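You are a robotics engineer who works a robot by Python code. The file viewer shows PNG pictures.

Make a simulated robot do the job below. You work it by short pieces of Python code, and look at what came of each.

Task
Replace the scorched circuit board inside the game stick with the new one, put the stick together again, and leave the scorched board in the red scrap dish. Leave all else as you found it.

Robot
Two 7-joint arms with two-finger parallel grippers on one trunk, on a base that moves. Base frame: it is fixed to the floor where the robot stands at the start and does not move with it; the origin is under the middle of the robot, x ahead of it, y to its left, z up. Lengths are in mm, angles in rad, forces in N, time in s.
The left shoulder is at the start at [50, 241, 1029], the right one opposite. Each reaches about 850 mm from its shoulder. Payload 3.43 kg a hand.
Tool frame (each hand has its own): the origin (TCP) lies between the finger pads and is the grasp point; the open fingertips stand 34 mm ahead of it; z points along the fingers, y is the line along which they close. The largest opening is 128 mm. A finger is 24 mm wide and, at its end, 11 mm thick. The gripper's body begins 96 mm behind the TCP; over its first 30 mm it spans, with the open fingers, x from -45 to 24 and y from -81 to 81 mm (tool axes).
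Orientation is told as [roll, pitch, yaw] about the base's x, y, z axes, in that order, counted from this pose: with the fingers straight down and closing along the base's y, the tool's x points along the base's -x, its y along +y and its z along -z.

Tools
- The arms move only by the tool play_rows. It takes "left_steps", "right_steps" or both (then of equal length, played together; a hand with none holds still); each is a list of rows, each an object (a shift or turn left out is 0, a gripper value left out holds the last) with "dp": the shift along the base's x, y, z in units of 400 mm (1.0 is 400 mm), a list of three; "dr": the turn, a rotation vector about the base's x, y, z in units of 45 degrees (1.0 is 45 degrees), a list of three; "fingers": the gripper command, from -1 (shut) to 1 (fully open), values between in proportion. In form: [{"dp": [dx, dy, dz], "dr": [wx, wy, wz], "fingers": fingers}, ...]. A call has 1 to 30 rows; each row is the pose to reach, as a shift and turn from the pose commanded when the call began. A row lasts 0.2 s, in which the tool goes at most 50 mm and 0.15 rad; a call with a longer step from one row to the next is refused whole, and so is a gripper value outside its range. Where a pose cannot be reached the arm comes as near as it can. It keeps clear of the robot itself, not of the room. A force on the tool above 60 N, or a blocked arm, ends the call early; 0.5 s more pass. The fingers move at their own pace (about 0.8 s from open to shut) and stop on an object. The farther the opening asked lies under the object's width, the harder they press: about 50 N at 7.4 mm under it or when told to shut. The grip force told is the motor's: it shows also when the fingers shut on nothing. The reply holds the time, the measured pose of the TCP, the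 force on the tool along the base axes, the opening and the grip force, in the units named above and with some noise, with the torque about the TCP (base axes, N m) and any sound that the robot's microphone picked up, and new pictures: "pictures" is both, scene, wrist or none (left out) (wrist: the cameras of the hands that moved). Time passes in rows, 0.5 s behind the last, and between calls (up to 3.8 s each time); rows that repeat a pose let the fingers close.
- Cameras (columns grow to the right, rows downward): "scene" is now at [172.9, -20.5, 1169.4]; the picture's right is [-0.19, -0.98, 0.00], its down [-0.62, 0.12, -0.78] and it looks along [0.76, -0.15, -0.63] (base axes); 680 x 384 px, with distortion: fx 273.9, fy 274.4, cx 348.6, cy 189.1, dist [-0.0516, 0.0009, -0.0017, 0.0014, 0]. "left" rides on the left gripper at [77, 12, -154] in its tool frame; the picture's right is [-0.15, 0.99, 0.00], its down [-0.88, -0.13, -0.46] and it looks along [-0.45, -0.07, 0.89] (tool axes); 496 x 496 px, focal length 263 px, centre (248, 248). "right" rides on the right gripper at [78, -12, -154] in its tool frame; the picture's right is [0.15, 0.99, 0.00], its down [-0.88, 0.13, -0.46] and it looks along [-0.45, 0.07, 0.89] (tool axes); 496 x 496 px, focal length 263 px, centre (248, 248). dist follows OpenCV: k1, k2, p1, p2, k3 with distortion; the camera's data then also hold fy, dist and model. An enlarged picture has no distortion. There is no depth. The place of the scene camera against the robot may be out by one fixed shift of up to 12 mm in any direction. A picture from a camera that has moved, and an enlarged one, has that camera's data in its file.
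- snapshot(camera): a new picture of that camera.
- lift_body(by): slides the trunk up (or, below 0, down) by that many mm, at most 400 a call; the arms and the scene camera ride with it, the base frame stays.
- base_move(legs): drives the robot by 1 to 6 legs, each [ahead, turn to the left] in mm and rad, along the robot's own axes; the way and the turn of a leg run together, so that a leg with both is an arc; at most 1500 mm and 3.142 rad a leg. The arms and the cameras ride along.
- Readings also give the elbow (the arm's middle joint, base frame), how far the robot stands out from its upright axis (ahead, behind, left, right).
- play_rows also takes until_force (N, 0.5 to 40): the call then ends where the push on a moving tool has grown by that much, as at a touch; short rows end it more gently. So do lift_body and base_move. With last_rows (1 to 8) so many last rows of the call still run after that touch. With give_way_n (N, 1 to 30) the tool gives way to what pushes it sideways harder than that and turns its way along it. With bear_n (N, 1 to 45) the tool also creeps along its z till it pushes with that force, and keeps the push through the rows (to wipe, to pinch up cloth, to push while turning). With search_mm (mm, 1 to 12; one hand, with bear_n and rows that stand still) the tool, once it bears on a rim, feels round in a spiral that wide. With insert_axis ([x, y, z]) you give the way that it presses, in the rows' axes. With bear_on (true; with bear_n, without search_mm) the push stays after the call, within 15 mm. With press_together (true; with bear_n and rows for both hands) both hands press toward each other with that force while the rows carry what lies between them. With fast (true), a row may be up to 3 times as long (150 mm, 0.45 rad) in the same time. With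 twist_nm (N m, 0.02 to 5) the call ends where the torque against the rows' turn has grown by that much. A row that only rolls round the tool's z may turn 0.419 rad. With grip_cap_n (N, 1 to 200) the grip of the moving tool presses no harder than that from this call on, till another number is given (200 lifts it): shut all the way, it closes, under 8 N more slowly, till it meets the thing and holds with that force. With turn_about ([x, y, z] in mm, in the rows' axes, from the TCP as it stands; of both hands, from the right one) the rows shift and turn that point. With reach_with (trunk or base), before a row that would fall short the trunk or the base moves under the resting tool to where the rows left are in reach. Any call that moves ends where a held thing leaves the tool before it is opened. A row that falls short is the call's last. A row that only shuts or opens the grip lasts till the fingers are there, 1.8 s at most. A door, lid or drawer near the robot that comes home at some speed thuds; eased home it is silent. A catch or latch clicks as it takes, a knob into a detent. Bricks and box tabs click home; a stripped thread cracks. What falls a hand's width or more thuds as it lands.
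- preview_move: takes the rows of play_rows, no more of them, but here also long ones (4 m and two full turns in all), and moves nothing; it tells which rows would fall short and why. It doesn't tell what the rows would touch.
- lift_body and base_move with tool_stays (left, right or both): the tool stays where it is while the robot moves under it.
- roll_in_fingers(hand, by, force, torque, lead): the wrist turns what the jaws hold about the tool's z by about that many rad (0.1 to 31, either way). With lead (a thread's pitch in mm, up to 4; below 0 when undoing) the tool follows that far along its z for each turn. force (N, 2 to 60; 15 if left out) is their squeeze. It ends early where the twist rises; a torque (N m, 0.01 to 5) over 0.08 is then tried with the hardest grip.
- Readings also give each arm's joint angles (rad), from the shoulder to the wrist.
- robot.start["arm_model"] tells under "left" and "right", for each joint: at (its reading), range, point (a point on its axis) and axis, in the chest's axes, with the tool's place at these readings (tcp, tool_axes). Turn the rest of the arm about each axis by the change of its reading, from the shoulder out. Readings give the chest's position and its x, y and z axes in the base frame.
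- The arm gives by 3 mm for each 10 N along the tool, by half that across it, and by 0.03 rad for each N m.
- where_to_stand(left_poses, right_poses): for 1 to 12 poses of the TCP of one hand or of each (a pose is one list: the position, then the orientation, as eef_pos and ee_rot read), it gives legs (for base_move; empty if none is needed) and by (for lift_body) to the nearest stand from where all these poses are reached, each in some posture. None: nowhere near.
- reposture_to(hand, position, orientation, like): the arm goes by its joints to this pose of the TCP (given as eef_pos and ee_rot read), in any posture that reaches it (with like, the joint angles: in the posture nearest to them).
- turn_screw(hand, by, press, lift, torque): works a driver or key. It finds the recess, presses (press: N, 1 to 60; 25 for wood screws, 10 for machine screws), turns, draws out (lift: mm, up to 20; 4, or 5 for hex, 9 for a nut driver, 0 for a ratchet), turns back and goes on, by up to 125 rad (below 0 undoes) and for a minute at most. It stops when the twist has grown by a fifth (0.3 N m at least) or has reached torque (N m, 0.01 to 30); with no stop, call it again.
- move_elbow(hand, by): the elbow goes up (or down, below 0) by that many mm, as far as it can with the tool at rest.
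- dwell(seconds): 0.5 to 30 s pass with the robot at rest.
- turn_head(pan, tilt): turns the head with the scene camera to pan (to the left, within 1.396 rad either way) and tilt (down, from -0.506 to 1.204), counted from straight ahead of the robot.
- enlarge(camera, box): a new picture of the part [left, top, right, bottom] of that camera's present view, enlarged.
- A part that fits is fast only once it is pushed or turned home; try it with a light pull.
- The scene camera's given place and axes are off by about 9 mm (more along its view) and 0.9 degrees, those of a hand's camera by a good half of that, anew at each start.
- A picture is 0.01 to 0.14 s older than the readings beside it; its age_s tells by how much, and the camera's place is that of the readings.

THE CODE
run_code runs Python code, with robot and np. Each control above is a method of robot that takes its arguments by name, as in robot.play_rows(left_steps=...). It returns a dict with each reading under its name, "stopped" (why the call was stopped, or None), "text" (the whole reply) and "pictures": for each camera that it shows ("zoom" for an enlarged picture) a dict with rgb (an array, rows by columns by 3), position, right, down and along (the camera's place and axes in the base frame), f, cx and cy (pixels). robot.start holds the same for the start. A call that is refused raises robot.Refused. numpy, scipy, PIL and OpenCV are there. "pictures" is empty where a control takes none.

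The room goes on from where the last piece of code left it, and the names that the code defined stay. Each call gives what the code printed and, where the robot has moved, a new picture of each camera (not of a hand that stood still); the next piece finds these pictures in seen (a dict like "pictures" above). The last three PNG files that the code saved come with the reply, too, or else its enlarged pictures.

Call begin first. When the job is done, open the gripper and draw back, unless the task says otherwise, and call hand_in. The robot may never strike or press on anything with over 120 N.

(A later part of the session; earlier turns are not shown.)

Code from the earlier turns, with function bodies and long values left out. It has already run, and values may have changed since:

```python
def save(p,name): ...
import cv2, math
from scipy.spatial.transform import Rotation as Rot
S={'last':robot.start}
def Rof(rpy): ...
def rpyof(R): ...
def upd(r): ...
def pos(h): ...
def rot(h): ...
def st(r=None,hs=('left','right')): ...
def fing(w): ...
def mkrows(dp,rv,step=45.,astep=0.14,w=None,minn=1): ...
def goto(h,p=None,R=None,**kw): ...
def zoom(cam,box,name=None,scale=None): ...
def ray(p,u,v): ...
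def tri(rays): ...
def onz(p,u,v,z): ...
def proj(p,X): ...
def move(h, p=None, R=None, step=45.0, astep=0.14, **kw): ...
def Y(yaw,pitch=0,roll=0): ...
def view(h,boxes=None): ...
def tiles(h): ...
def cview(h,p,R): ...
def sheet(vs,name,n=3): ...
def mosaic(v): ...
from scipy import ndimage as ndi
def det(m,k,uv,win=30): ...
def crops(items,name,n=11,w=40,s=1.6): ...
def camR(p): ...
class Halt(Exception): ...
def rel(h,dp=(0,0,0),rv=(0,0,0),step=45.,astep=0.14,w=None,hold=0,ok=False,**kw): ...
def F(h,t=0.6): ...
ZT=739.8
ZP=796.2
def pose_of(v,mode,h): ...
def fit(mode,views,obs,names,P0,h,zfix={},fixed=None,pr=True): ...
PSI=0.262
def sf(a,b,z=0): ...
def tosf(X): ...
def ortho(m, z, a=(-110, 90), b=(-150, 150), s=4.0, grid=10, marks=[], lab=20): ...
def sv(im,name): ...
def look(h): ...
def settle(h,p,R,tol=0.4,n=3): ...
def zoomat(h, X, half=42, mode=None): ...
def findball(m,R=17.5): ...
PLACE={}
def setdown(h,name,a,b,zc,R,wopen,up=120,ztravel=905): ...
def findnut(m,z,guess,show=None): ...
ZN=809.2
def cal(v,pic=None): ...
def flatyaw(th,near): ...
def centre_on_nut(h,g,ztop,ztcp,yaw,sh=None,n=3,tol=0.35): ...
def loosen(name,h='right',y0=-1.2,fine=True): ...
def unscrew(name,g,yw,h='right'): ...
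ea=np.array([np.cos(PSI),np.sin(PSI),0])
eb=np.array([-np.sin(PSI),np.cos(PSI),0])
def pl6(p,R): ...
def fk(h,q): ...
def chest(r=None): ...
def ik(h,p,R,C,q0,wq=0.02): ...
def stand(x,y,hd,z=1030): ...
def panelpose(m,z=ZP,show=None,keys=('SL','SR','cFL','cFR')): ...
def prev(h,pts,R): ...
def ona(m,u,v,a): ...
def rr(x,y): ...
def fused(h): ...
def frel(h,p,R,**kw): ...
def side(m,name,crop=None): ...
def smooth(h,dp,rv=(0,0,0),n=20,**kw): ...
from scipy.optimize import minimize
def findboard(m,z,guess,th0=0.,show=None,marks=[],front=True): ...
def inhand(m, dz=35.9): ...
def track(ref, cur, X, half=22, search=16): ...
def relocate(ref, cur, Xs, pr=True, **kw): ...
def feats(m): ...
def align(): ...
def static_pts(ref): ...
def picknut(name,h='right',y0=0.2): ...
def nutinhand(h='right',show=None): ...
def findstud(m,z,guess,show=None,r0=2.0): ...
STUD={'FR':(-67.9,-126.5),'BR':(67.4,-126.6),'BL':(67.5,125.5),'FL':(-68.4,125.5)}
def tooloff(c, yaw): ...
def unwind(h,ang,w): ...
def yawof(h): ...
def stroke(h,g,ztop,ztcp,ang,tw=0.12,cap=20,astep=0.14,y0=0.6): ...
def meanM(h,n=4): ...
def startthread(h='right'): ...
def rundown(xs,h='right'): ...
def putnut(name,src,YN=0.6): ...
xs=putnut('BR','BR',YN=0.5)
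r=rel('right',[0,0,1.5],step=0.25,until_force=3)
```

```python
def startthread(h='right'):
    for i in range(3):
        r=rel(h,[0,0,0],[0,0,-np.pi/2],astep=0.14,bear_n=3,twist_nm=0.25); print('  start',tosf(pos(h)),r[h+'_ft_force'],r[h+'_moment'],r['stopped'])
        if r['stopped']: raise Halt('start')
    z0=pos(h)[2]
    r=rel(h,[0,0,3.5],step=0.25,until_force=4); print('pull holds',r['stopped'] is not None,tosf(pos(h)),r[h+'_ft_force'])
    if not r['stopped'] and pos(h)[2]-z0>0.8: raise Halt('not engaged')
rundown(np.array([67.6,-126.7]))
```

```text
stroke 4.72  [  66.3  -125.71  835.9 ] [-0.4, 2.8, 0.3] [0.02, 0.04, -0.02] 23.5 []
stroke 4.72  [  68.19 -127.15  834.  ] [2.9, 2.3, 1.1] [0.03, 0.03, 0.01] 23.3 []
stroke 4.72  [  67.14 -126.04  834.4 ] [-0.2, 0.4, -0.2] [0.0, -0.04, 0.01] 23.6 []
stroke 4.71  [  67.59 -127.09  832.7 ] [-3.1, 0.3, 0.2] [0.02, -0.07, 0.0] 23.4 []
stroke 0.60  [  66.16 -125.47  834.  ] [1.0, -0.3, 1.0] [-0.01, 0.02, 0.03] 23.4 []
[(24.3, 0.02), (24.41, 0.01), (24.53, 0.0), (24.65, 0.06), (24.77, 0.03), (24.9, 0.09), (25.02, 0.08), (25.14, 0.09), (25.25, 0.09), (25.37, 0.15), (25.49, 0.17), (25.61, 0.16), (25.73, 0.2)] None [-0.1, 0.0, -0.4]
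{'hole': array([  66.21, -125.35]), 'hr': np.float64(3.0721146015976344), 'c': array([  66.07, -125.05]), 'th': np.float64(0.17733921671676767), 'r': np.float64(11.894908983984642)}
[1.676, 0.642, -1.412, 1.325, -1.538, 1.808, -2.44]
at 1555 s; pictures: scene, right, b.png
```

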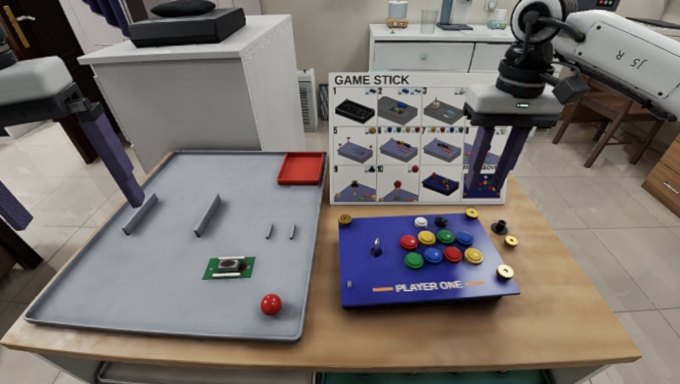

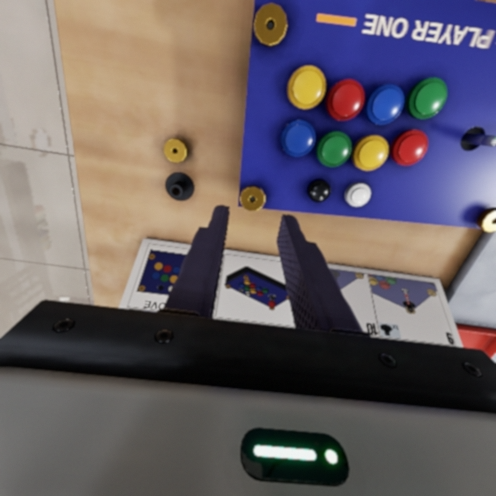

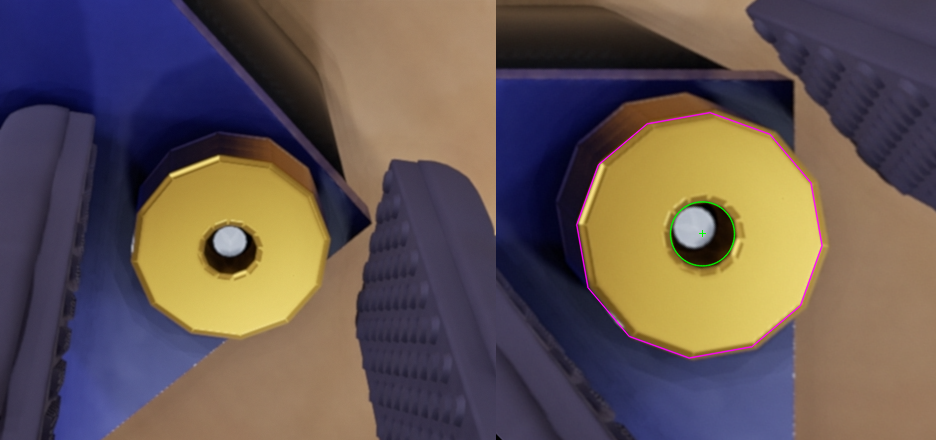

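```python
sh=[];xx=[]
r=move('right',sf(*STUD['FL'],905),Y(0.2))
for yw in (0.5,-1.0,-2.4,-0.9):
    r=move('right',sf(*STUD['FL'],862),Y(yw)); m=zoomat('right',sf(*STUD['FL'],806.2)); xx.append(findstud(m,806.2,STUD['FL'],sh))
print(np.array(xx)); sv(np.hstack(sh),'c.png')
STUD['FL']=tuple(np.mean(xx,0))
r=move('right',sf(*STUD['FL'],905),Y(0.2))
xs=putnut('FL','FL',YN=0.6)
startthread()
```

```text
[[-68.19 125.56]
 [-69.04 126.39]
 [-68.96 126.44]
 [-68.11 125.45]]
FL [  35.4 -215.5] [  35.78 -215.22] 0.29054081623446115
  nut [  37.28 -214.93] r 11.99 err [ 2.    2.26 -2.07] [-5.1   1.91 -4.34]
  hole disagrees [  36.11 -214.73]
  nut [  36.39 -216.08] r 12.04 err [ 0.58 -0.38 -0.87] [ 4.86  3.33 -1.71]
  hole disagrees [  36.11 -214.73]
  nut [  37.24 -215.99] r 11.97 err [ 0.18  0.38 -0.47] [-3.37  0.5   7.09]
  hole disagrees [  36.11 -214.73]
grip 24.1 [ 0.7 -0.7  0.5]
in hand [-0.16 -0.63] hole [0. 0.] r 11.98 th 0.167
[1.703, 0.218, -1.438, 1.698, -1.422, 1.714, -2.033] ["right joints allow a turn about the tool's z of: [5.76, -0.873]"]
stud [-68.53 124.58]
touch True [-69.01 125.6  840.49] [ 1.8 -1.5  0.1]
touch True [-68.91 125.41 840.03] [ 0.9 -1.2 -0.4]
Traceback (most recent call last):
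  File "code92", line 9, in <module>
    xs=putnut('FL','FL',YN=0.6)
  File "code89", line 17, in putnut
    if not r['stopped'] or t[2]>839.0: raise Halt('not on the thread')
                                       ^^^^^^^^^^^^^^^^^^^^^^^^^^^^^^^
Halt: not on the thread
at 1592 s; pictures: scene, right, c.png, a.png
```

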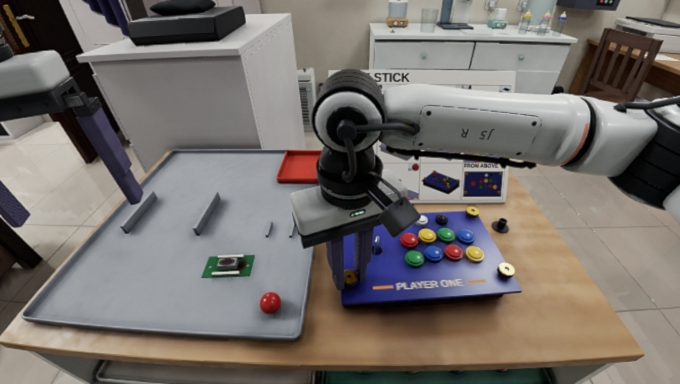

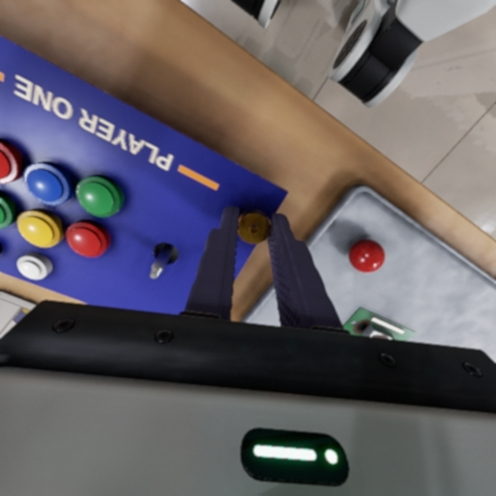

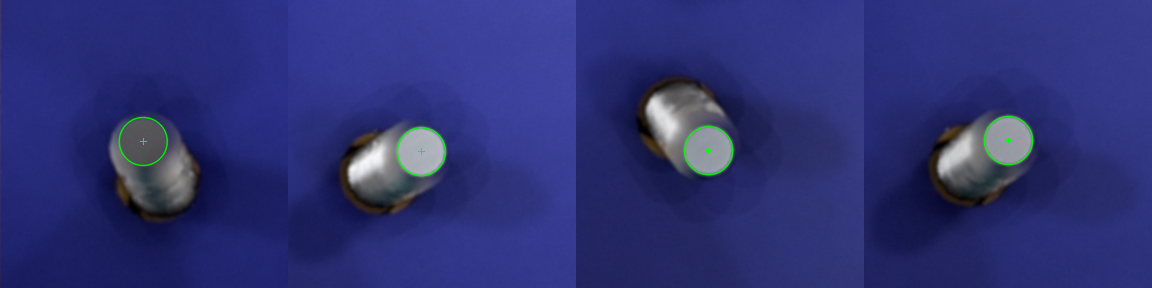

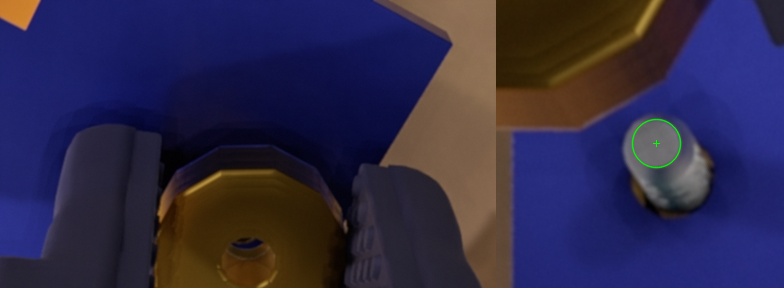

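```python
r=rel('right',[0.4,-0.5,0.3]); print(F('right',1))
r=rel('right',[0,0,-6],step=0.3,until_force=4); t,Rt=fused('right'); print('touch',r['stopped'] is not None,tosf(t),F('right',1),Rot.from_matrix(Y(0.6)@Rt.T).as_rotvec()*1000)
sh=[]; fh=nutinhand('right',sh); sv(sh[0],'a.png')
```

```text
(array([-0.1,  0.6, -0.5]), array([-0.01,  0.  , -0.02]))
touch True [-67.87 125.8  836.86] (array([ 1.5, -1. , -1.6]), array([-0.02, -0.03, -0.01])) [-3.11  1.14  3.25]
in hand [-0.17 -0.53] hole [-1.04 -1.06] r 12.05 th 0.189
at 1598 s; pictures: scene, right, a.png
```

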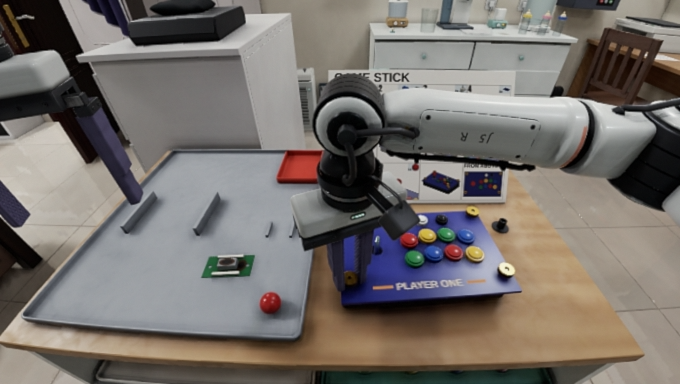

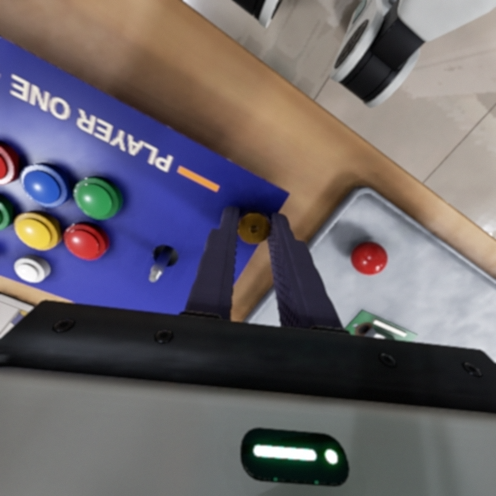

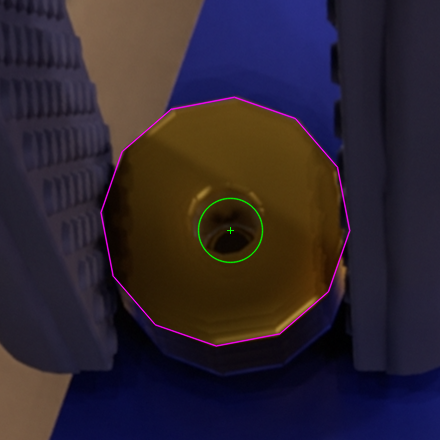

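```python
r=rel('right',[0.2,-0.15,0])
startthread()
rundown(np.array([-68.4,125.6]))
```

```text
start [-68.92 125.59 837.4 ] [0.1, 0.4, 2.4] [0.01, 0.02, -0.02] None
  start [-68.8  125.66 837.2 ] [0.6, -0.9, 3.8] [-0.04, 0.01, 0.0] None
  start [-68.11 124.75 837.1 ] [1.0, 0.3, 3.3] [-0.01, 0.01, 0.01] None
pull holds True [-68.11 124.75 837.1 ] [-0.8, -0.9, -0.3]
stroke 4.71  [-68.77 124.61 835.2 ] [0.0, -0.3, -0.1] [0.02, 0.01, -0.01] 23.6 []
stroke 4.71  [-67.71 123.92 833.4 ] [-0.3, 0.1, -2.7] [0.03, -0.06, -0.05] 23.6 []
stroke 4.71  [-69.23 124.84 832.8 ] [-0.6, -0.3, 0.4] [0.05, -0.05, 0.0] 23.8 []
stroke 4.71  [-69.1  125.32 833.  ] [-3.1, 0.5, -1.1] [0.17, -0.05, 0.01] 23.7 []
stroke 0.60  [-67.81 125.5  832.6 ] [-0.1, -0.8, -0.1] [0.02, -0.04, 0.04] 23.5 []
[(24.28, 0.01), (24.41, 0.02), (24.53, 0.04), (24.65, 0.05), (24.76, 0.05), (24.89, 0.12), (25.01, 0.13), (25.13, 0.11), (25.24, 0.1), (25.36, 0.14), (25.48, 0.2)] None [0.6, 0.2, -0.3]
{'hole': array([-68.65, 125.68]), 'hr': np.float64(3.0617358063870626), 'c': array([-68.72, 125.54]), 'th': np.float64(0.13075937942164195), 'r': np.float64(12.135774735854287)}
[1.684, 0.206, -1.396, 1.682, -1.433, 1.758, -1.627]
at 1717 s; pictures: scene, right, b.png
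```

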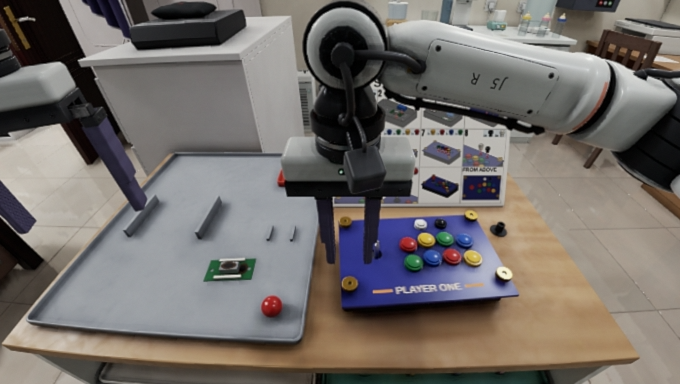

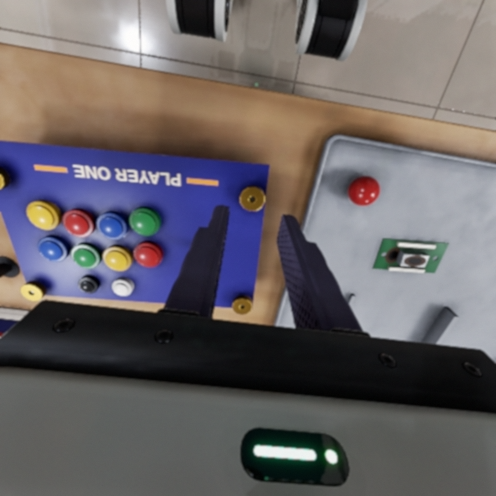

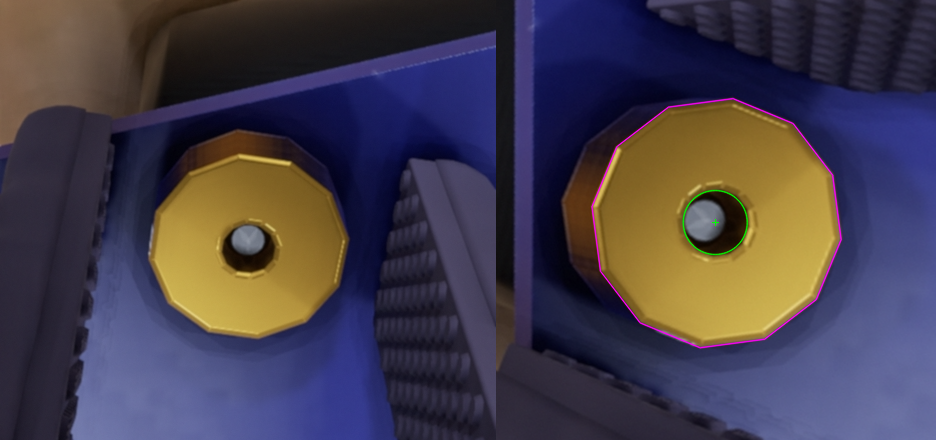

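```python
sh=[];xx=[]
for yw in (0.5,-1.0,-2.4,-0.9):
    r=move('right',sf(-5,74.5,885),Y(yw)); m=zoomat('right',sf(-5,74.5,832)); xx.append(findstud(m,832,(-5,74.5),sh))
print(np.array(xx)); sv(np.hstack(sh),'c.png')
SHAFT=np.mean(xx,0); print(SHAFT)
r=move('right',sf(-5,74.5,910),Y(0.2))
gw=PLACE['washer'][0].copy(); gw[2]=0
r=move('right',gw+[0,0,910],Y(0.2),w=30)
r=move('right',gw+[0,0,815],Y(0.2),step=25)
def findcircle(m,z,guess,r0,show=None,rng=3.,arc=None):
    a0,b0=guess[:2]; s=10.; Rw=r0+8
    im=ortho(m,z,a=(a0-Rw,a0+Rw),b=(b0-Rw,b0+Rw),s=s,grid=0); f=cv2.GaussianBlur(im.astype(float),(0,0),1.5)
    gx=np.gradient(f,axis=1); gy=np.gradient(f,axis=0); th=np.linspace(0,2*np.pi,120,endpoint=False)
    def score(x):
        v=0; r_=x[2] if len(x)>2 else r0
        yy=(a0+Rw-(x[0]+r_*np.cos(th)))*s-.5; xx=(b0+Rw-(x[1]+r_*np.sin(th)))*s-.5
        for c in range(3): v=v+(ndi.map_coordinates(gy[...,c],[yy,xx],order=1)*np.cos(th)+ndi.map_coordinates(gx[...,c],[yy,xx],order=1)*np.sin(th))**2
        return -np.mean(v**0.25)
    G=[(a0+i,b0+j) for i in np.arange(-rng,rng+.1,0.25) for j in np.arange(-rng,rng+.1,0.25)]
    x=np.array(min(G,key=score)+(r0,)); x=minimize(score,x,method='Nelder-Mead',options=dict(initial_simplex=np.vstack([x,x+0.12*np.eye(3)]))).x
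    if show is not None: show.append(ortho(m,z,a=(a0-Rw,a0+Rw),b=(b0-Rw,b0+Rw),s=s,grid=0,marks=[tuple(x)]))
    return x
sh=[]; m=zoomat('right',gw+[0,0,750]); x=findcircle(m,ZT+1,tosf(gw),18,sh,4); print(x,tosf(gw),tosf(m['tcp'])); sv(sh[0],'a.png')
```

```text
[[-5.62 74.03]
 [-6.89 74.14]
 [-6.21 75.39]
 [-7.38 74.63]]
[-6.53 74.55]
[  79.54 -213.09   18.15] [  81.21 -212.95    0.  ] [  82.96 -212.93  815.7 ]
at 1731 s; pictures: scene, right, c.png, a.png
```

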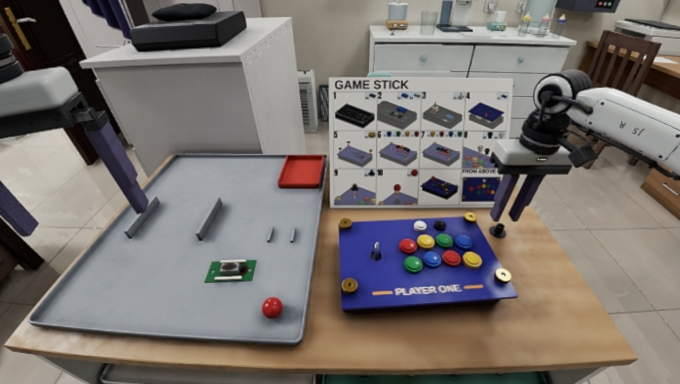

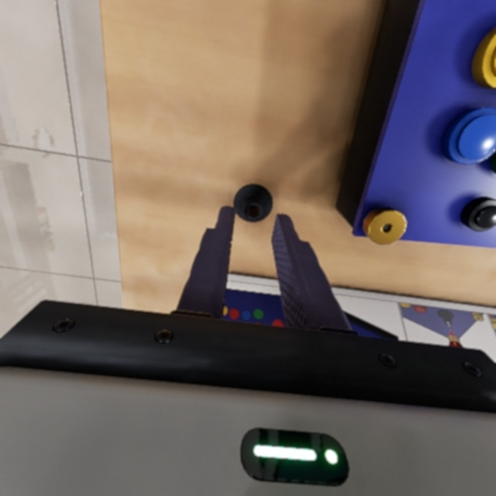

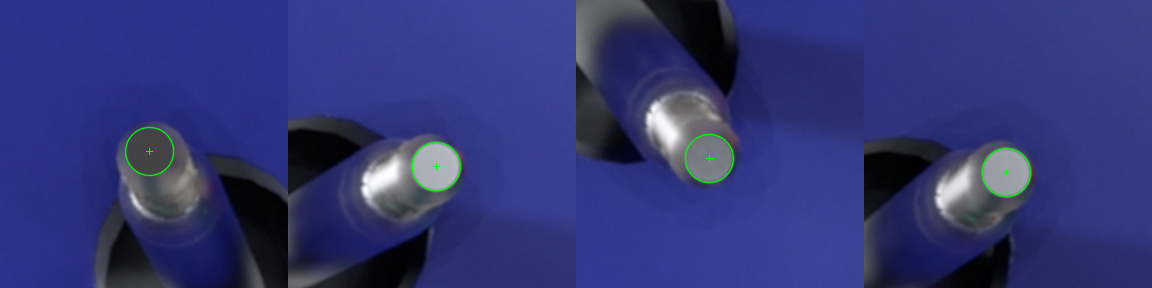

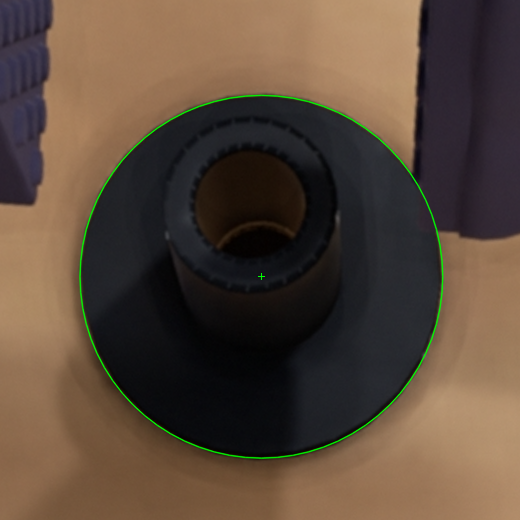

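```python
r=rel('right',sf(x[0],x[1],781)-m['tcp'],Rot.from_matrix(Y(0.2)@m['Rt'].T).as_rotvec(),step=6)
m=zoomat('right',gw+[0,0,750]); x=findcircle(m,ZT+1,x,18,None,2); print(x,tosf(m['tcp']))
r=rel('right',(sf(x[0],x[1],780.8)-m['tcp']-tooloff((0,-0.5),0.2))*[.8,.8,.6])
r=rel('right',w=0,grip_cap_n=15,hold=5); print(r['right_gripper_width'],F('right')[0])
r=rel('right',[0,0,15],step=3); r=rel('right',[0,0,135],step=25)
sh=[]; m=zoomat('right',pos('right')-[0,0,35]); k=inhand(m,40); xw=findcircle(k,0,(0,0),18,sh,3); print('disc in hand',xw)
xw2=findcircle(inhand(m,19),0,(0,0),5.2,sh,2); print('bore in hand',xw2)
r=move('right',sf(*SHAFT,935),Y(0.2))
m=zoomat('right',sf(*SHAFT,832)); xs=findstud(m,832,SHAFT,sh); print(xs,tosf(m['tcp']))
sv(np.hstack([cv2.resize(s_,(400,400)) for s_ in sh]),'a.png')
```

```text
[  80.61 -213.5    18.25] [  80.42 -213.85  780.66]
15.2 [-0.1  0.  -0.7]
disc in hand [-0.72 -0.45 17.93]
bore in hand [-0.05 -0.46  5.31]
[-5.98 75.84] [ -4.41  74.22 935.26]
at 1742 s; pictures: scene, right, a.png
```

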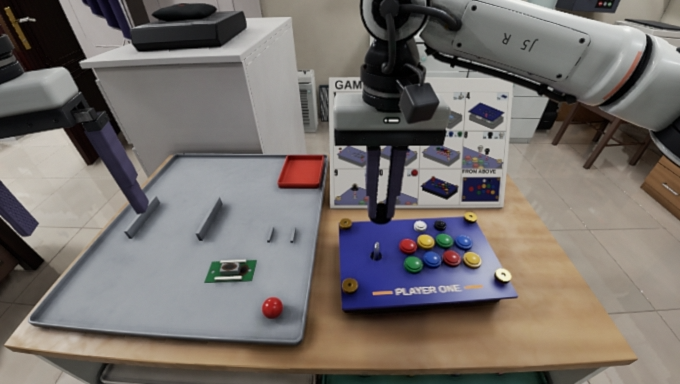

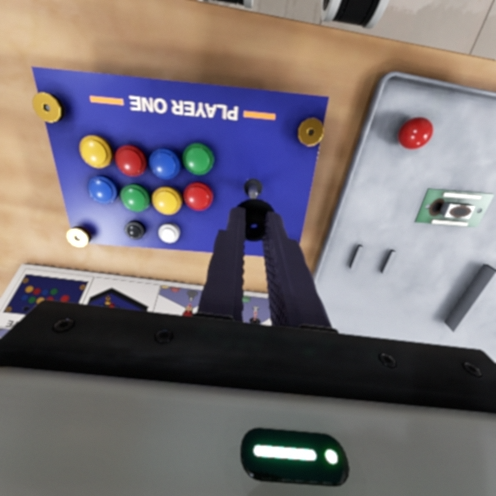

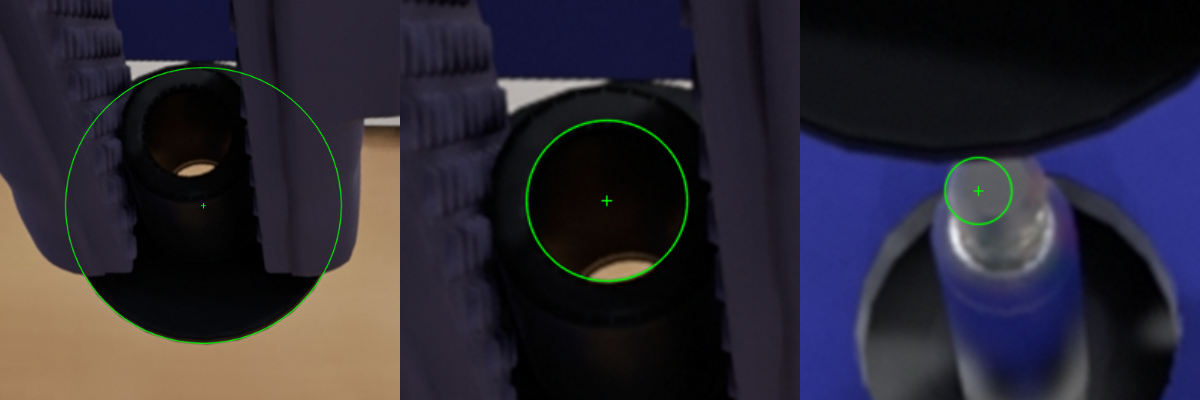

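```python
tgt=sf(-6.3,74.8,879)-tooloff((-0.4,-0.45),0.2)
r=rel('right',tgt-m['tcp'],Rot.from_matrix(Y(0.2)@m['Rt'].T).as_rotvec(),step=8)
t,Rt=fused('right'); print(tosf(t)); r=rel('right',(tgt-t)*[0.6,0.6,0],0.5*Rot.from_matrix(Y(0.2)@Rt.T).as_rotvec())
r=rel('right',[0,0,-22],step=0.8,until_force=3); t,Rt=fused('right'); print(r['stopped'] is not None,tosf(t),F('right',1)[0])
if not r['stopped']:
    r=rel('right',[0,0,-23],step=0.8,until_force=3); t,Rt=fused('right'); print(r['stopped'] is not None,tosf(t),F('right',1)[0])
zoom('scene',[345,215,405,270],'b.png')
```

```text
[ -9.11  74.98 877.1 ]
False [ -5.78  75.19 857.2 ] [ 0.8 -0.4  0.9]
True [ -6.42  74.23 836.64] [1.3 0.3 0.3]
at 1758 s; pictures: scene, right, b.png
```

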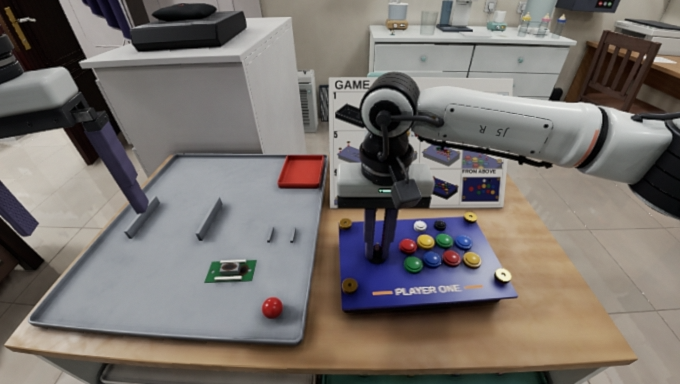

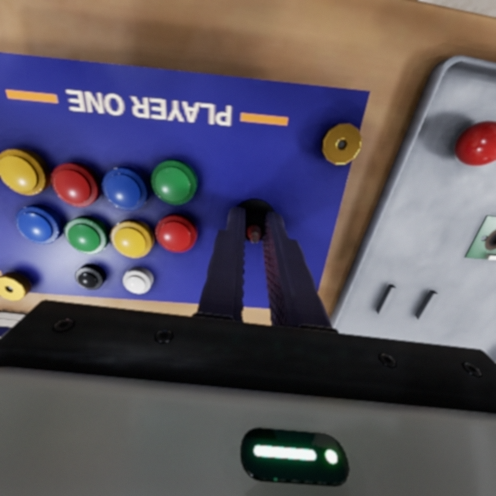

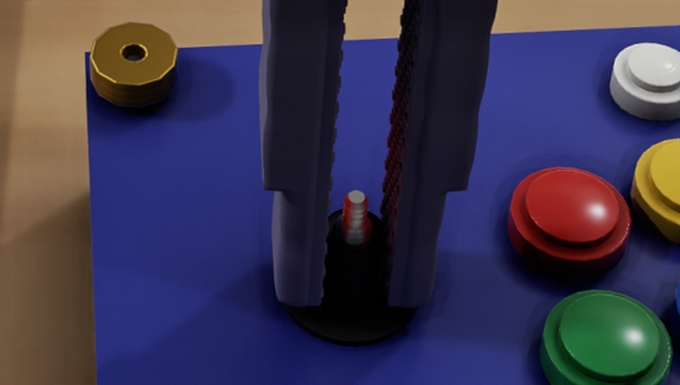

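```python
r=rel('right',w=32,hold=4); r=rel('right',[0,0,75],step=10)
zoom('scene',[345,215,405,270],'b.png')
print(r['chest position'])
gb=PLACE['ball'][0].copy(); gb[2]=0
r=move('right',gb+[0,0,905],Y(PSI),w=52); print(r['right_joint angles'])
r=move('right',gb+[0,0,822],Y(PSI),step=20)
def ballc(m,z,guess,show=None):
    # ball centre from its outline, with the height known
    g=cv2.GaussianBlur(m['rgb'].astype(float),(0,0),1.2); gx=np.gradient(g,axis=1); gy=np.gradient(g,axis=0)
    th=np.linspace(0,2*np.pi,160,endpoint=False)
    def outline(x):
        c=sf(x[0],x[1],z); d=c-m['position']; D=np.linalg.norm(d); d=d/D; R=x[2]
        u=np.cross(d,[1,0,0]);u/=np.linalg.norm(u);v=np.cross(d,u)
        Xs=c-d*R*R/D+R*np.sqrt(1-R*R/D/D)*(np.cos(th)[:,None]*u+np.sin(th)[:,None]*v)-m['position']
        zz=Xs@m['along']; return m['cx']+m['f']*(Xs@m['right'])/zz-.5,m['cy']+m['f']*(Xs@m['down'])/zz-.5
    def score(x):
        xx,yy=outline(x); nx=xx-xx.mean(); ny=yy-yy.mean(); n=np.hypot(nx,ny); v=0
        for c in range(3): v=v+(ndi.map_coordinates(gy[...,c],[yy,xx],order=1)*ny/n+ndi.map_coordinates(gx[...,c],[yy,xx],order=1)*nx/n)**2
        return -np.mean(v**0.25)
    G=[(guess[0]+i,guess[1]+j,17.5) for i in np.arange(-4,4.1,0.3) for j in np.arange(-4,4.1,0.3)]
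    x=np.array(min(G,key=score)); x=minimize(score,x,method='Nelder-Mead',options=dict(initial_simplex=np.vstack([x,x+0.15*np.eye(3)]))).x
    if show is not None:
        im=m['rgb'].copy(); xx,yy=outline(x); cv2.polylines(im,[np.round(np.stack([xx,yy],1)*8).astype(np.int32)],True,(0,255,0),1,cv2.LINE_AA,3); show.append(im)
    return x
sh=[]; m=zoomat('right',gb+[0,0,758]); x=ballc(m,758,tosf(gb),sh); print(x,tosf(m['tcp'])); sv(sh[0],'a.png')
```

```text
[206.0, -70.6, 1054.4]
[1.731, -0.199, -1.452, 1.3, -1.445, 1.696, -1.669]
[-73.74 254.34  17.6 ] [-71.66 256.02 820.2 ]
at 1765 s; pictures: scene, right, b.png, a.png
```

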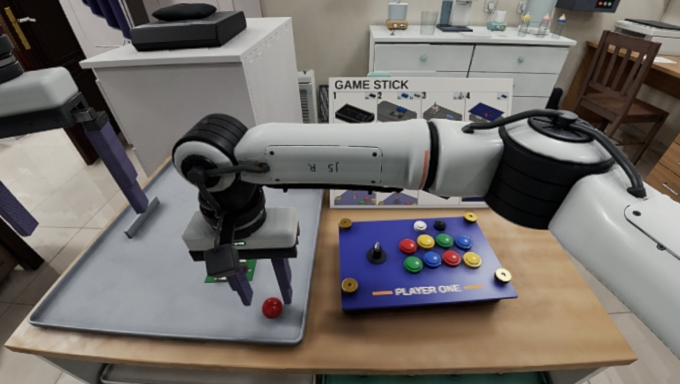

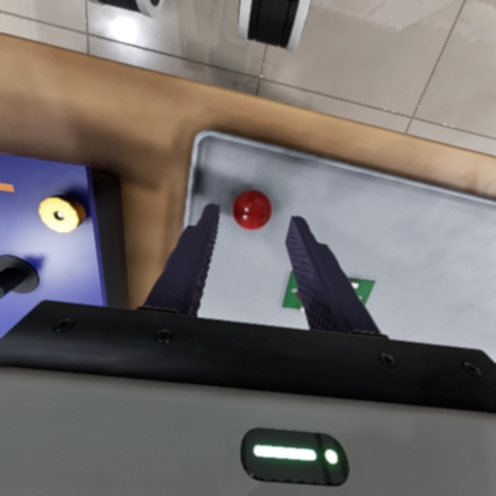

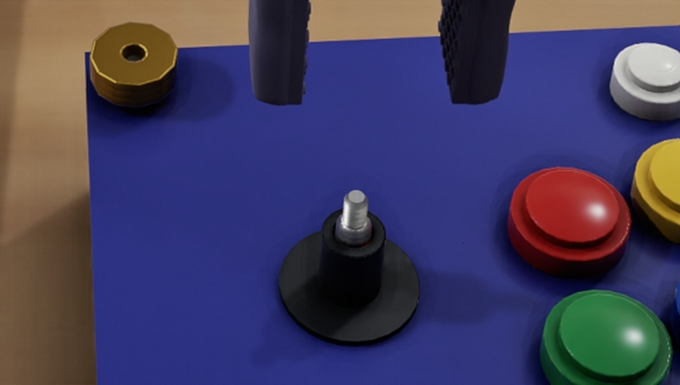

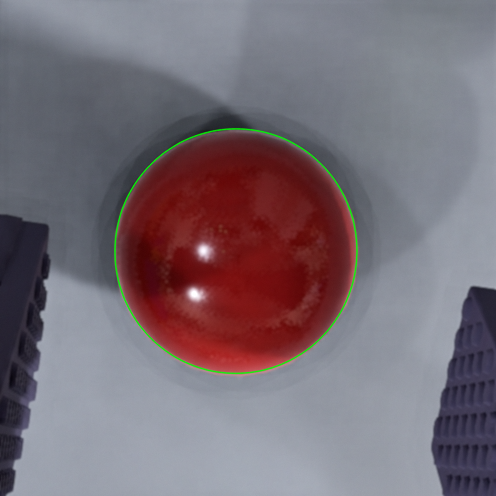

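```python
r=rel('right',sf(x[0],x[1],782.5)-m['tcp']-tooloff((0,-0.5),PSI),Rot.from_matrix(Y(PSI)@m['Rt'].T).as_rotvec(),step=5,w=44)
for i in range(5):
    m=zoomat('right',gb+[0,0,758]); dz=m['tcp'][2]-758.3
    xi=ballc(inhand(m,dz),0,(0,0)); rv=Rot.from_matrix(Y(PSI)@m['Rt'].T).as_rotvec(); print(xi,'dz %.1f'%dz,rv*1000)
    e=np.array([xi[0],xi[1]+0.5])
    if abs(e[1])<0.2 and abs(e[0])<0.6: break
    r=rel('right',0.8*(e[0]*ea+e[1]*eb))
r=rel('right',w=38,hold=2)
sh=[]; m=zoomat('right',gb+[0,0,758]); print(ballc(inhand(m,dz),0,(0,0),sh)); sv(sh[0],'a.png')
```

```text
[-0.12 -0.59 17.61] dz 23.8 [ 2.73  1.   -4.53]
[-0.17 -0.56 17.62]
at 1768 s; pictures: scene, right, a.png
```

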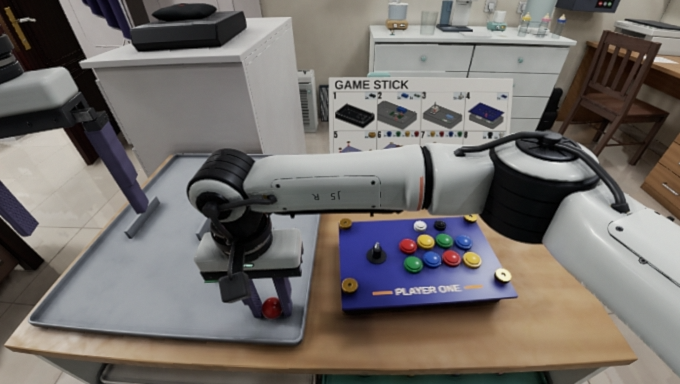

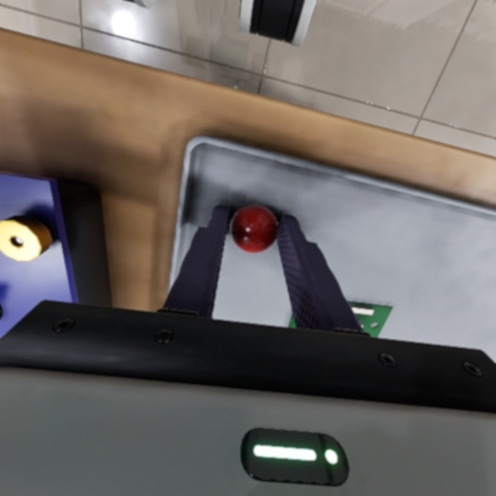

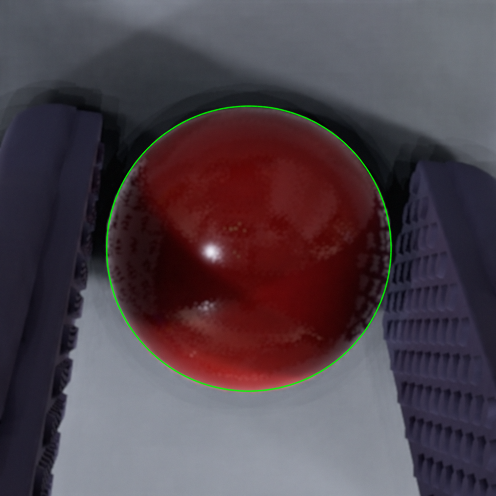

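```python
r=rel('right',w=0,grip_cap_n=6,hold=8); print(r['right_gripper_width'])
r=rel('right',w=0,grip_cap_n=28,hold=3); print(r['right_gripper_width'],F('right')[0])
r=rel('right',[0,0,15],step=3); r=rel('right',[0,0,130],step=25)
sh=[]; m=zoomat('right',pos('right')-[0,0,24]); xb=ballc(inhand(m,23.3),0,(0,0),sh); print('in hand',xb)
YN=0.6
r=move('right',sf(-6.3,74.6,930),Y(YN)); print(r['right_joint angles'],[l for l in r['text'].split('\n') if 'allow' in l])
m=zoomat('right',sf(*SHAFT,832)); xs=findstud(m,832,SHAFT,sh); print(xs,tosf(m['tcp']))
mtop=look('right')
sv(np.hstack([cv2.resize(s_,(480,480)) for s_ in sh]),'a.png')
```

```text
34.0
33.3 [ 0.7  0.  -0.5]
in hand [-0.21 -0.31 17.5 ]
[1.712, 0.304, -1.401, 1.52, -1.445, 1.784, -2.286] ["right joints allow a turn about the tool's z of: [5.76, -0.698]"]
[-7.03 74.4 ] [ -6.2   73.01 930.57]
at 1777 s; pictures: scene, right, a.png
```

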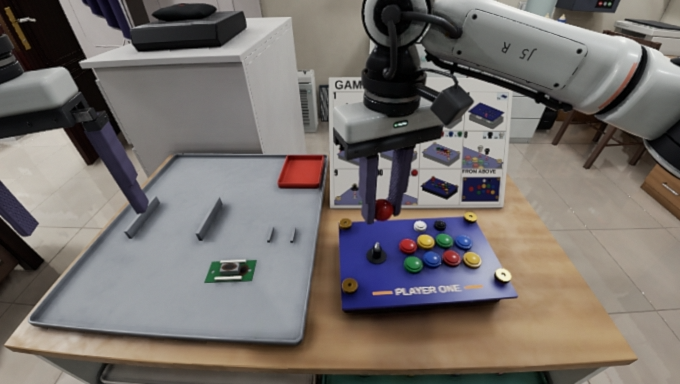

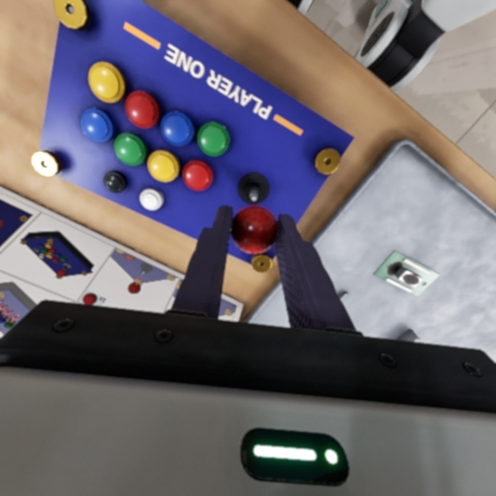

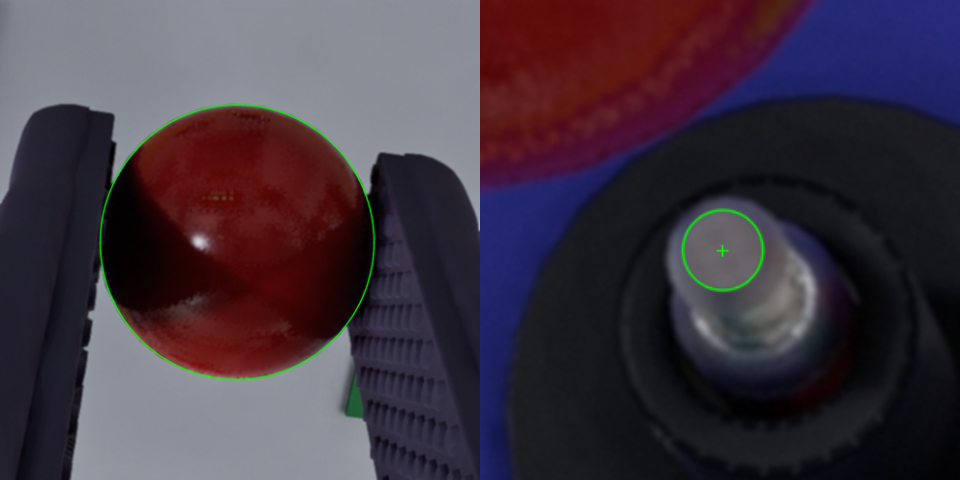

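```python
XP=[onz(mtop,*proj(mtop,sf(-78,b,ZP)),ZP) for b in (90,60,45,30,15,0,-15,-30,-45,-60)]+[sf(-99.9,139.8,ZP),sf(-68.4,125.6,ZN),sf(67.3,125.8,ZN)]
xs2=0.7*xs+0.3*SHAFT
tgt=sf(*xs2,875)-tooloff(xb[:2],YN)
r=rel('right',tgt-mtop['tcp'],Rot.from_matrix(Y(YN)@mtop['Rt'].T).as_rotvec(),step=8)
for i in range(3):
    m=look('right'); k=relocate(mtop,m,XP); e=tgt-k['tcp']; rv=Rot.from_matrix(Y(YN)@k['Rt'].T).as_rotvec(); print(e,rv*1000)
    if np.hypot(e[0],e[1])<0.45: break
    r=rel('right',e*[.8,.8,0],rv*0.5)
r=rel('right',[0,0,-14],step=0.5,until_force=2.5); t,Rt=fused('right'); print(r['stopped'] is not None,tosf(t),F('right',1))
zoom('scene',[345,215,405,270],'b.png')
```

```text
reloc n 13 corr [-0.97  0.4   0.03  2.21  0.25  0.73] res px [0.3 0.2 0.1 0.1 0.1 0.2 0.1 0.1 0.2 0.3 0.1 0.3 0.1]
[ 0.99 -1.8   0.06] [-2.09  2.76  2.26]
  reloc n 13 corr [-0.82 -0.82 -0.45  2.85  0.27 -1.7 ] res px [0.1 0.  0.1 0.1 0.1 0.2 0.2 0.  0.3 0.5 0.2 0.3 0.1]
[-0.62 -0.12  0.21] [-0.15 -5.42  1.99]
  reloc n 13 corr [-0.84 -0.85 -0.47  2.29  0.92 -2.59] res px [0.3 0.2 0.1 0.1 0.1 0.4 0.1 0.1 0.3 0.5 0.3 0.2 0.1]
[-0.61 -0.15  0.17] [-0.19 -5.19  1.87]
True [ -5.31  74.36 865.07] (array([ 0.4,  0.8, -0.3]), array([-0.01, -0.03,  0.01]))
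at 1788 s; pictures: scene, right, b.png
```

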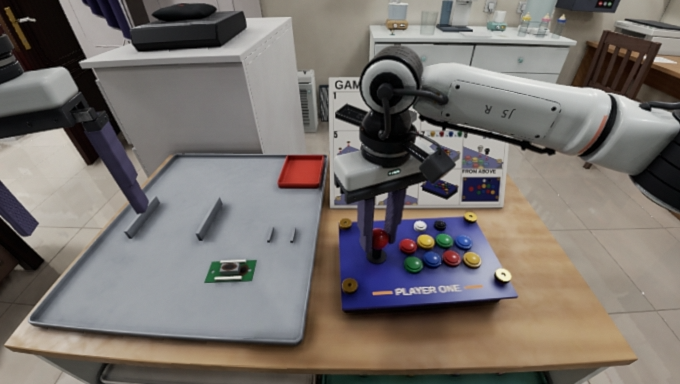

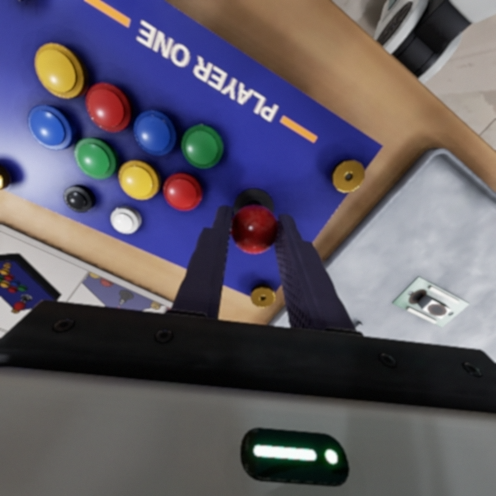

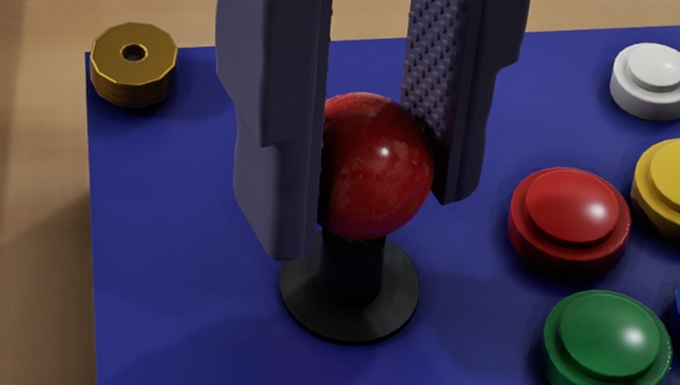

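```python
h='right'
for i in range(3):
    r=rel(h,[0,0,0],[0,0,-np.pi/2],astep=0.14,bear_n=3,twist_nm=0.25); print('  start',tosf(pos(h)),r[h+'_ft_force'],r[h+'_moment'],r['stopped'])
    if r['stopped']: raise Halt('start')
def bstroke(zc,ang,tw=0.15,cap=20,astep=0.14):
    m=zoomat(h,sf(*SHAFT,zc)); x=ballc(m,zc,SHAFT); yw=yawof(h)
    if np.linalg.norm(x[:2]-SHAFT)>3: raise Halt('fit off %s'%x)
    c=sf(x[0],x[1],zc+23)-tooloff((0,-0.4),yw)
    rel(h,(c-m['tcp'])*[0.8,0.8,0.6],Rot.from_matrix(Y(yw)@m['Rt'].T).as_rotvec()*[0.7,0.7,0])
    r=rel(h,w=0,grip_cap_n=cap,hold=4); done=0
    n=int(np.ceil(ang/(np.pi/2)-1e-3))
    for i in range(n):
        y1=yawof(h)
        r=rel(h,[0,0,-ang/n/6.283],[0,0,-ang/n],astep=astep,twist_nm=tw)
        done+=(y1-yawof(h)+0.3)%(2*np.pi)-0.3
        if r['stopped']: break
    print('stroke %.2f'%done,'stop' if r['stopped'] else '',x, tosf(pos(h)),r[h+'_ft_force'],r[h+'_moment'],r[h+'_gripper_width'])
    return done,bool(r['stopped'])
tot=4.712; last=4.712; zs=[]
for k in range(3):
    unwind(h,last,46); zs.append(zoom('scene',[350,222,400,270])['rgb'][:,150:550])
    last,stp=bstroke(836.2+max(0,(32-tot)/6.283),4.712); tot+=last
    if stp: break
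unwind(h,last,46); zs.append(zoom('scene',[350,222,400,270])['rgb'][:,150:550]); print(tot)
sv(np.hstack(zs),'a.png')
```

```text
start [ -5.57  73.81 865.  ] [0.5, -0.8, 2.8] [-0.07, 0.0, 0.03] None
  start [ -7.16  73.31 863.9 ] [-1.3, -1.4, 3.6] [-0.02, -0.03, 0.06] None
  start [ -6.69  73.49 863.6 ] [0.2, 1.6, 3.4] [0.05, 0.08, 0.01] None
stroke 4.72  [-4.69 74.09 17.59] [ -5.49  74.1  862.4 ] [0.2, -0.2, -0.9] [-0.02, 0.0, 0.06] 33.2
stroke 4.71  [-4.47 74.33 17.63] [ -5.07  74.92 861.2 ] [-1.7, -0.1, 0.1] [-0.02, 0.19, 0.02] 33.5
stroke 4.71  [-4.3  74.46 17.55] [ -4.59  75.93 862.2 ] [-1.4, -0.2, 2.0] [-0.04, 0.05, 0.03] 33.1
18.853555921538756
at 1864 s; pictures: scene, right, a.png
```

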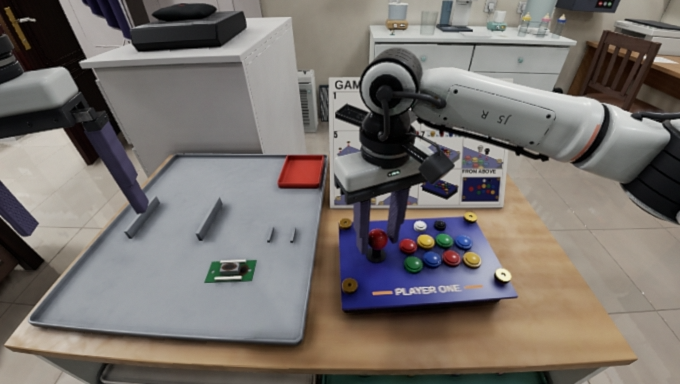

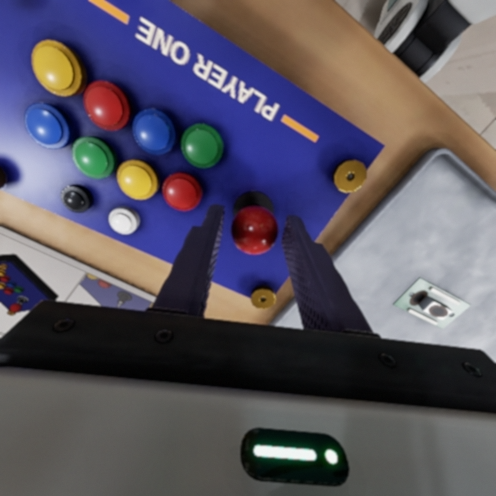

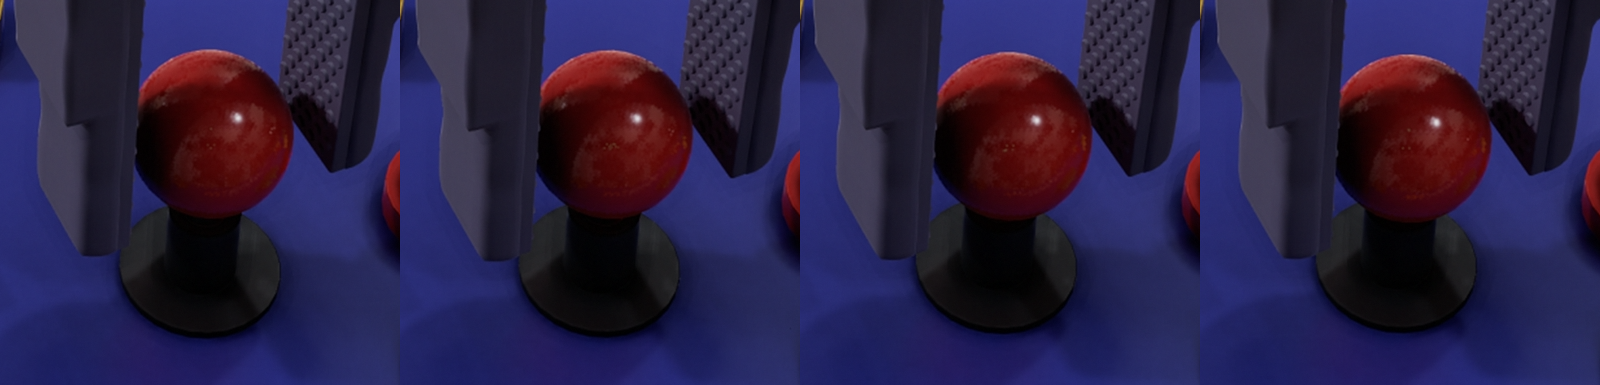

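```python
SHAFT=np.array([-5.2,74.4])
for k in range(2):
    last,stp=bstroke(836.2+max(0,(32-tot)/6.283),4.712); tot+=last
    unwind(h,last,46)
    if stp: break
last,stp=bstroke(836.6,1.5,cap=35,astep=0.1,tw=0.15); tot+=last
hist=[]
for i in range(28):
    y1=yawof(h); r=rel(h,[0,0,-0.02],[0,0,-0.1],astep=0.05,twist_nm=0.35); dd=(y1-yawof(h)+0.3)%(2*np.pi)-0.3; tot+=dd; last+=dd
    hist.append((round(float(tot),2),r[h+'_moment'][2]))
    if r['stopped'] or r[h+'_moment'][2]>0.27: break
print(hist,r['stopped'],r[h+'_ft_force'],meanM(h,3),tosf(pos(h)))
save(zoomat(h,sf(*SHAFT,836),half=60),'a.png')
```

```text
stroke 4.71  [-3.02 75.43 17.65] [ -5.61  75.58 859.2 ] [-2.7, 0.4, 0.6] [-0.11, 0.23, 0.07] 33.4
stroke 4.71  [-4.65 74.45 17.53] [ -4.15  74.88 860.3 ] [-1.2, -0.1, -0.1] [-0.02, 0.07, 0.04] 33.2
stroke 1.50  [-4.46 74.08 17.54] [ -4.69  75.54 860.1 ] [0.0, -1.9, 1.1] [-0.12, -0.04, 0.05] 33.2
[(29.88, 0.01), (29.97, 0.04), (30.07, 0.01), (30.17, 0.04), (30.28, 0.07), (30.37, 0.08), (30.48, 0.06), (30.57, 0.02), (30.68, 0.01), (30.77, 0.03), (30.88, 0.02), (30.97, 0.03), (31.07, 0.11), (31.17, 0.18), (31.27, 0.25), (31.37, 0.31)] None [0.0, -0.7, -0.9] 0.26666666666666666 [ -4.86  74.14 858.9 ]
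at 1922 s; pictures: scene, right, a.png
```

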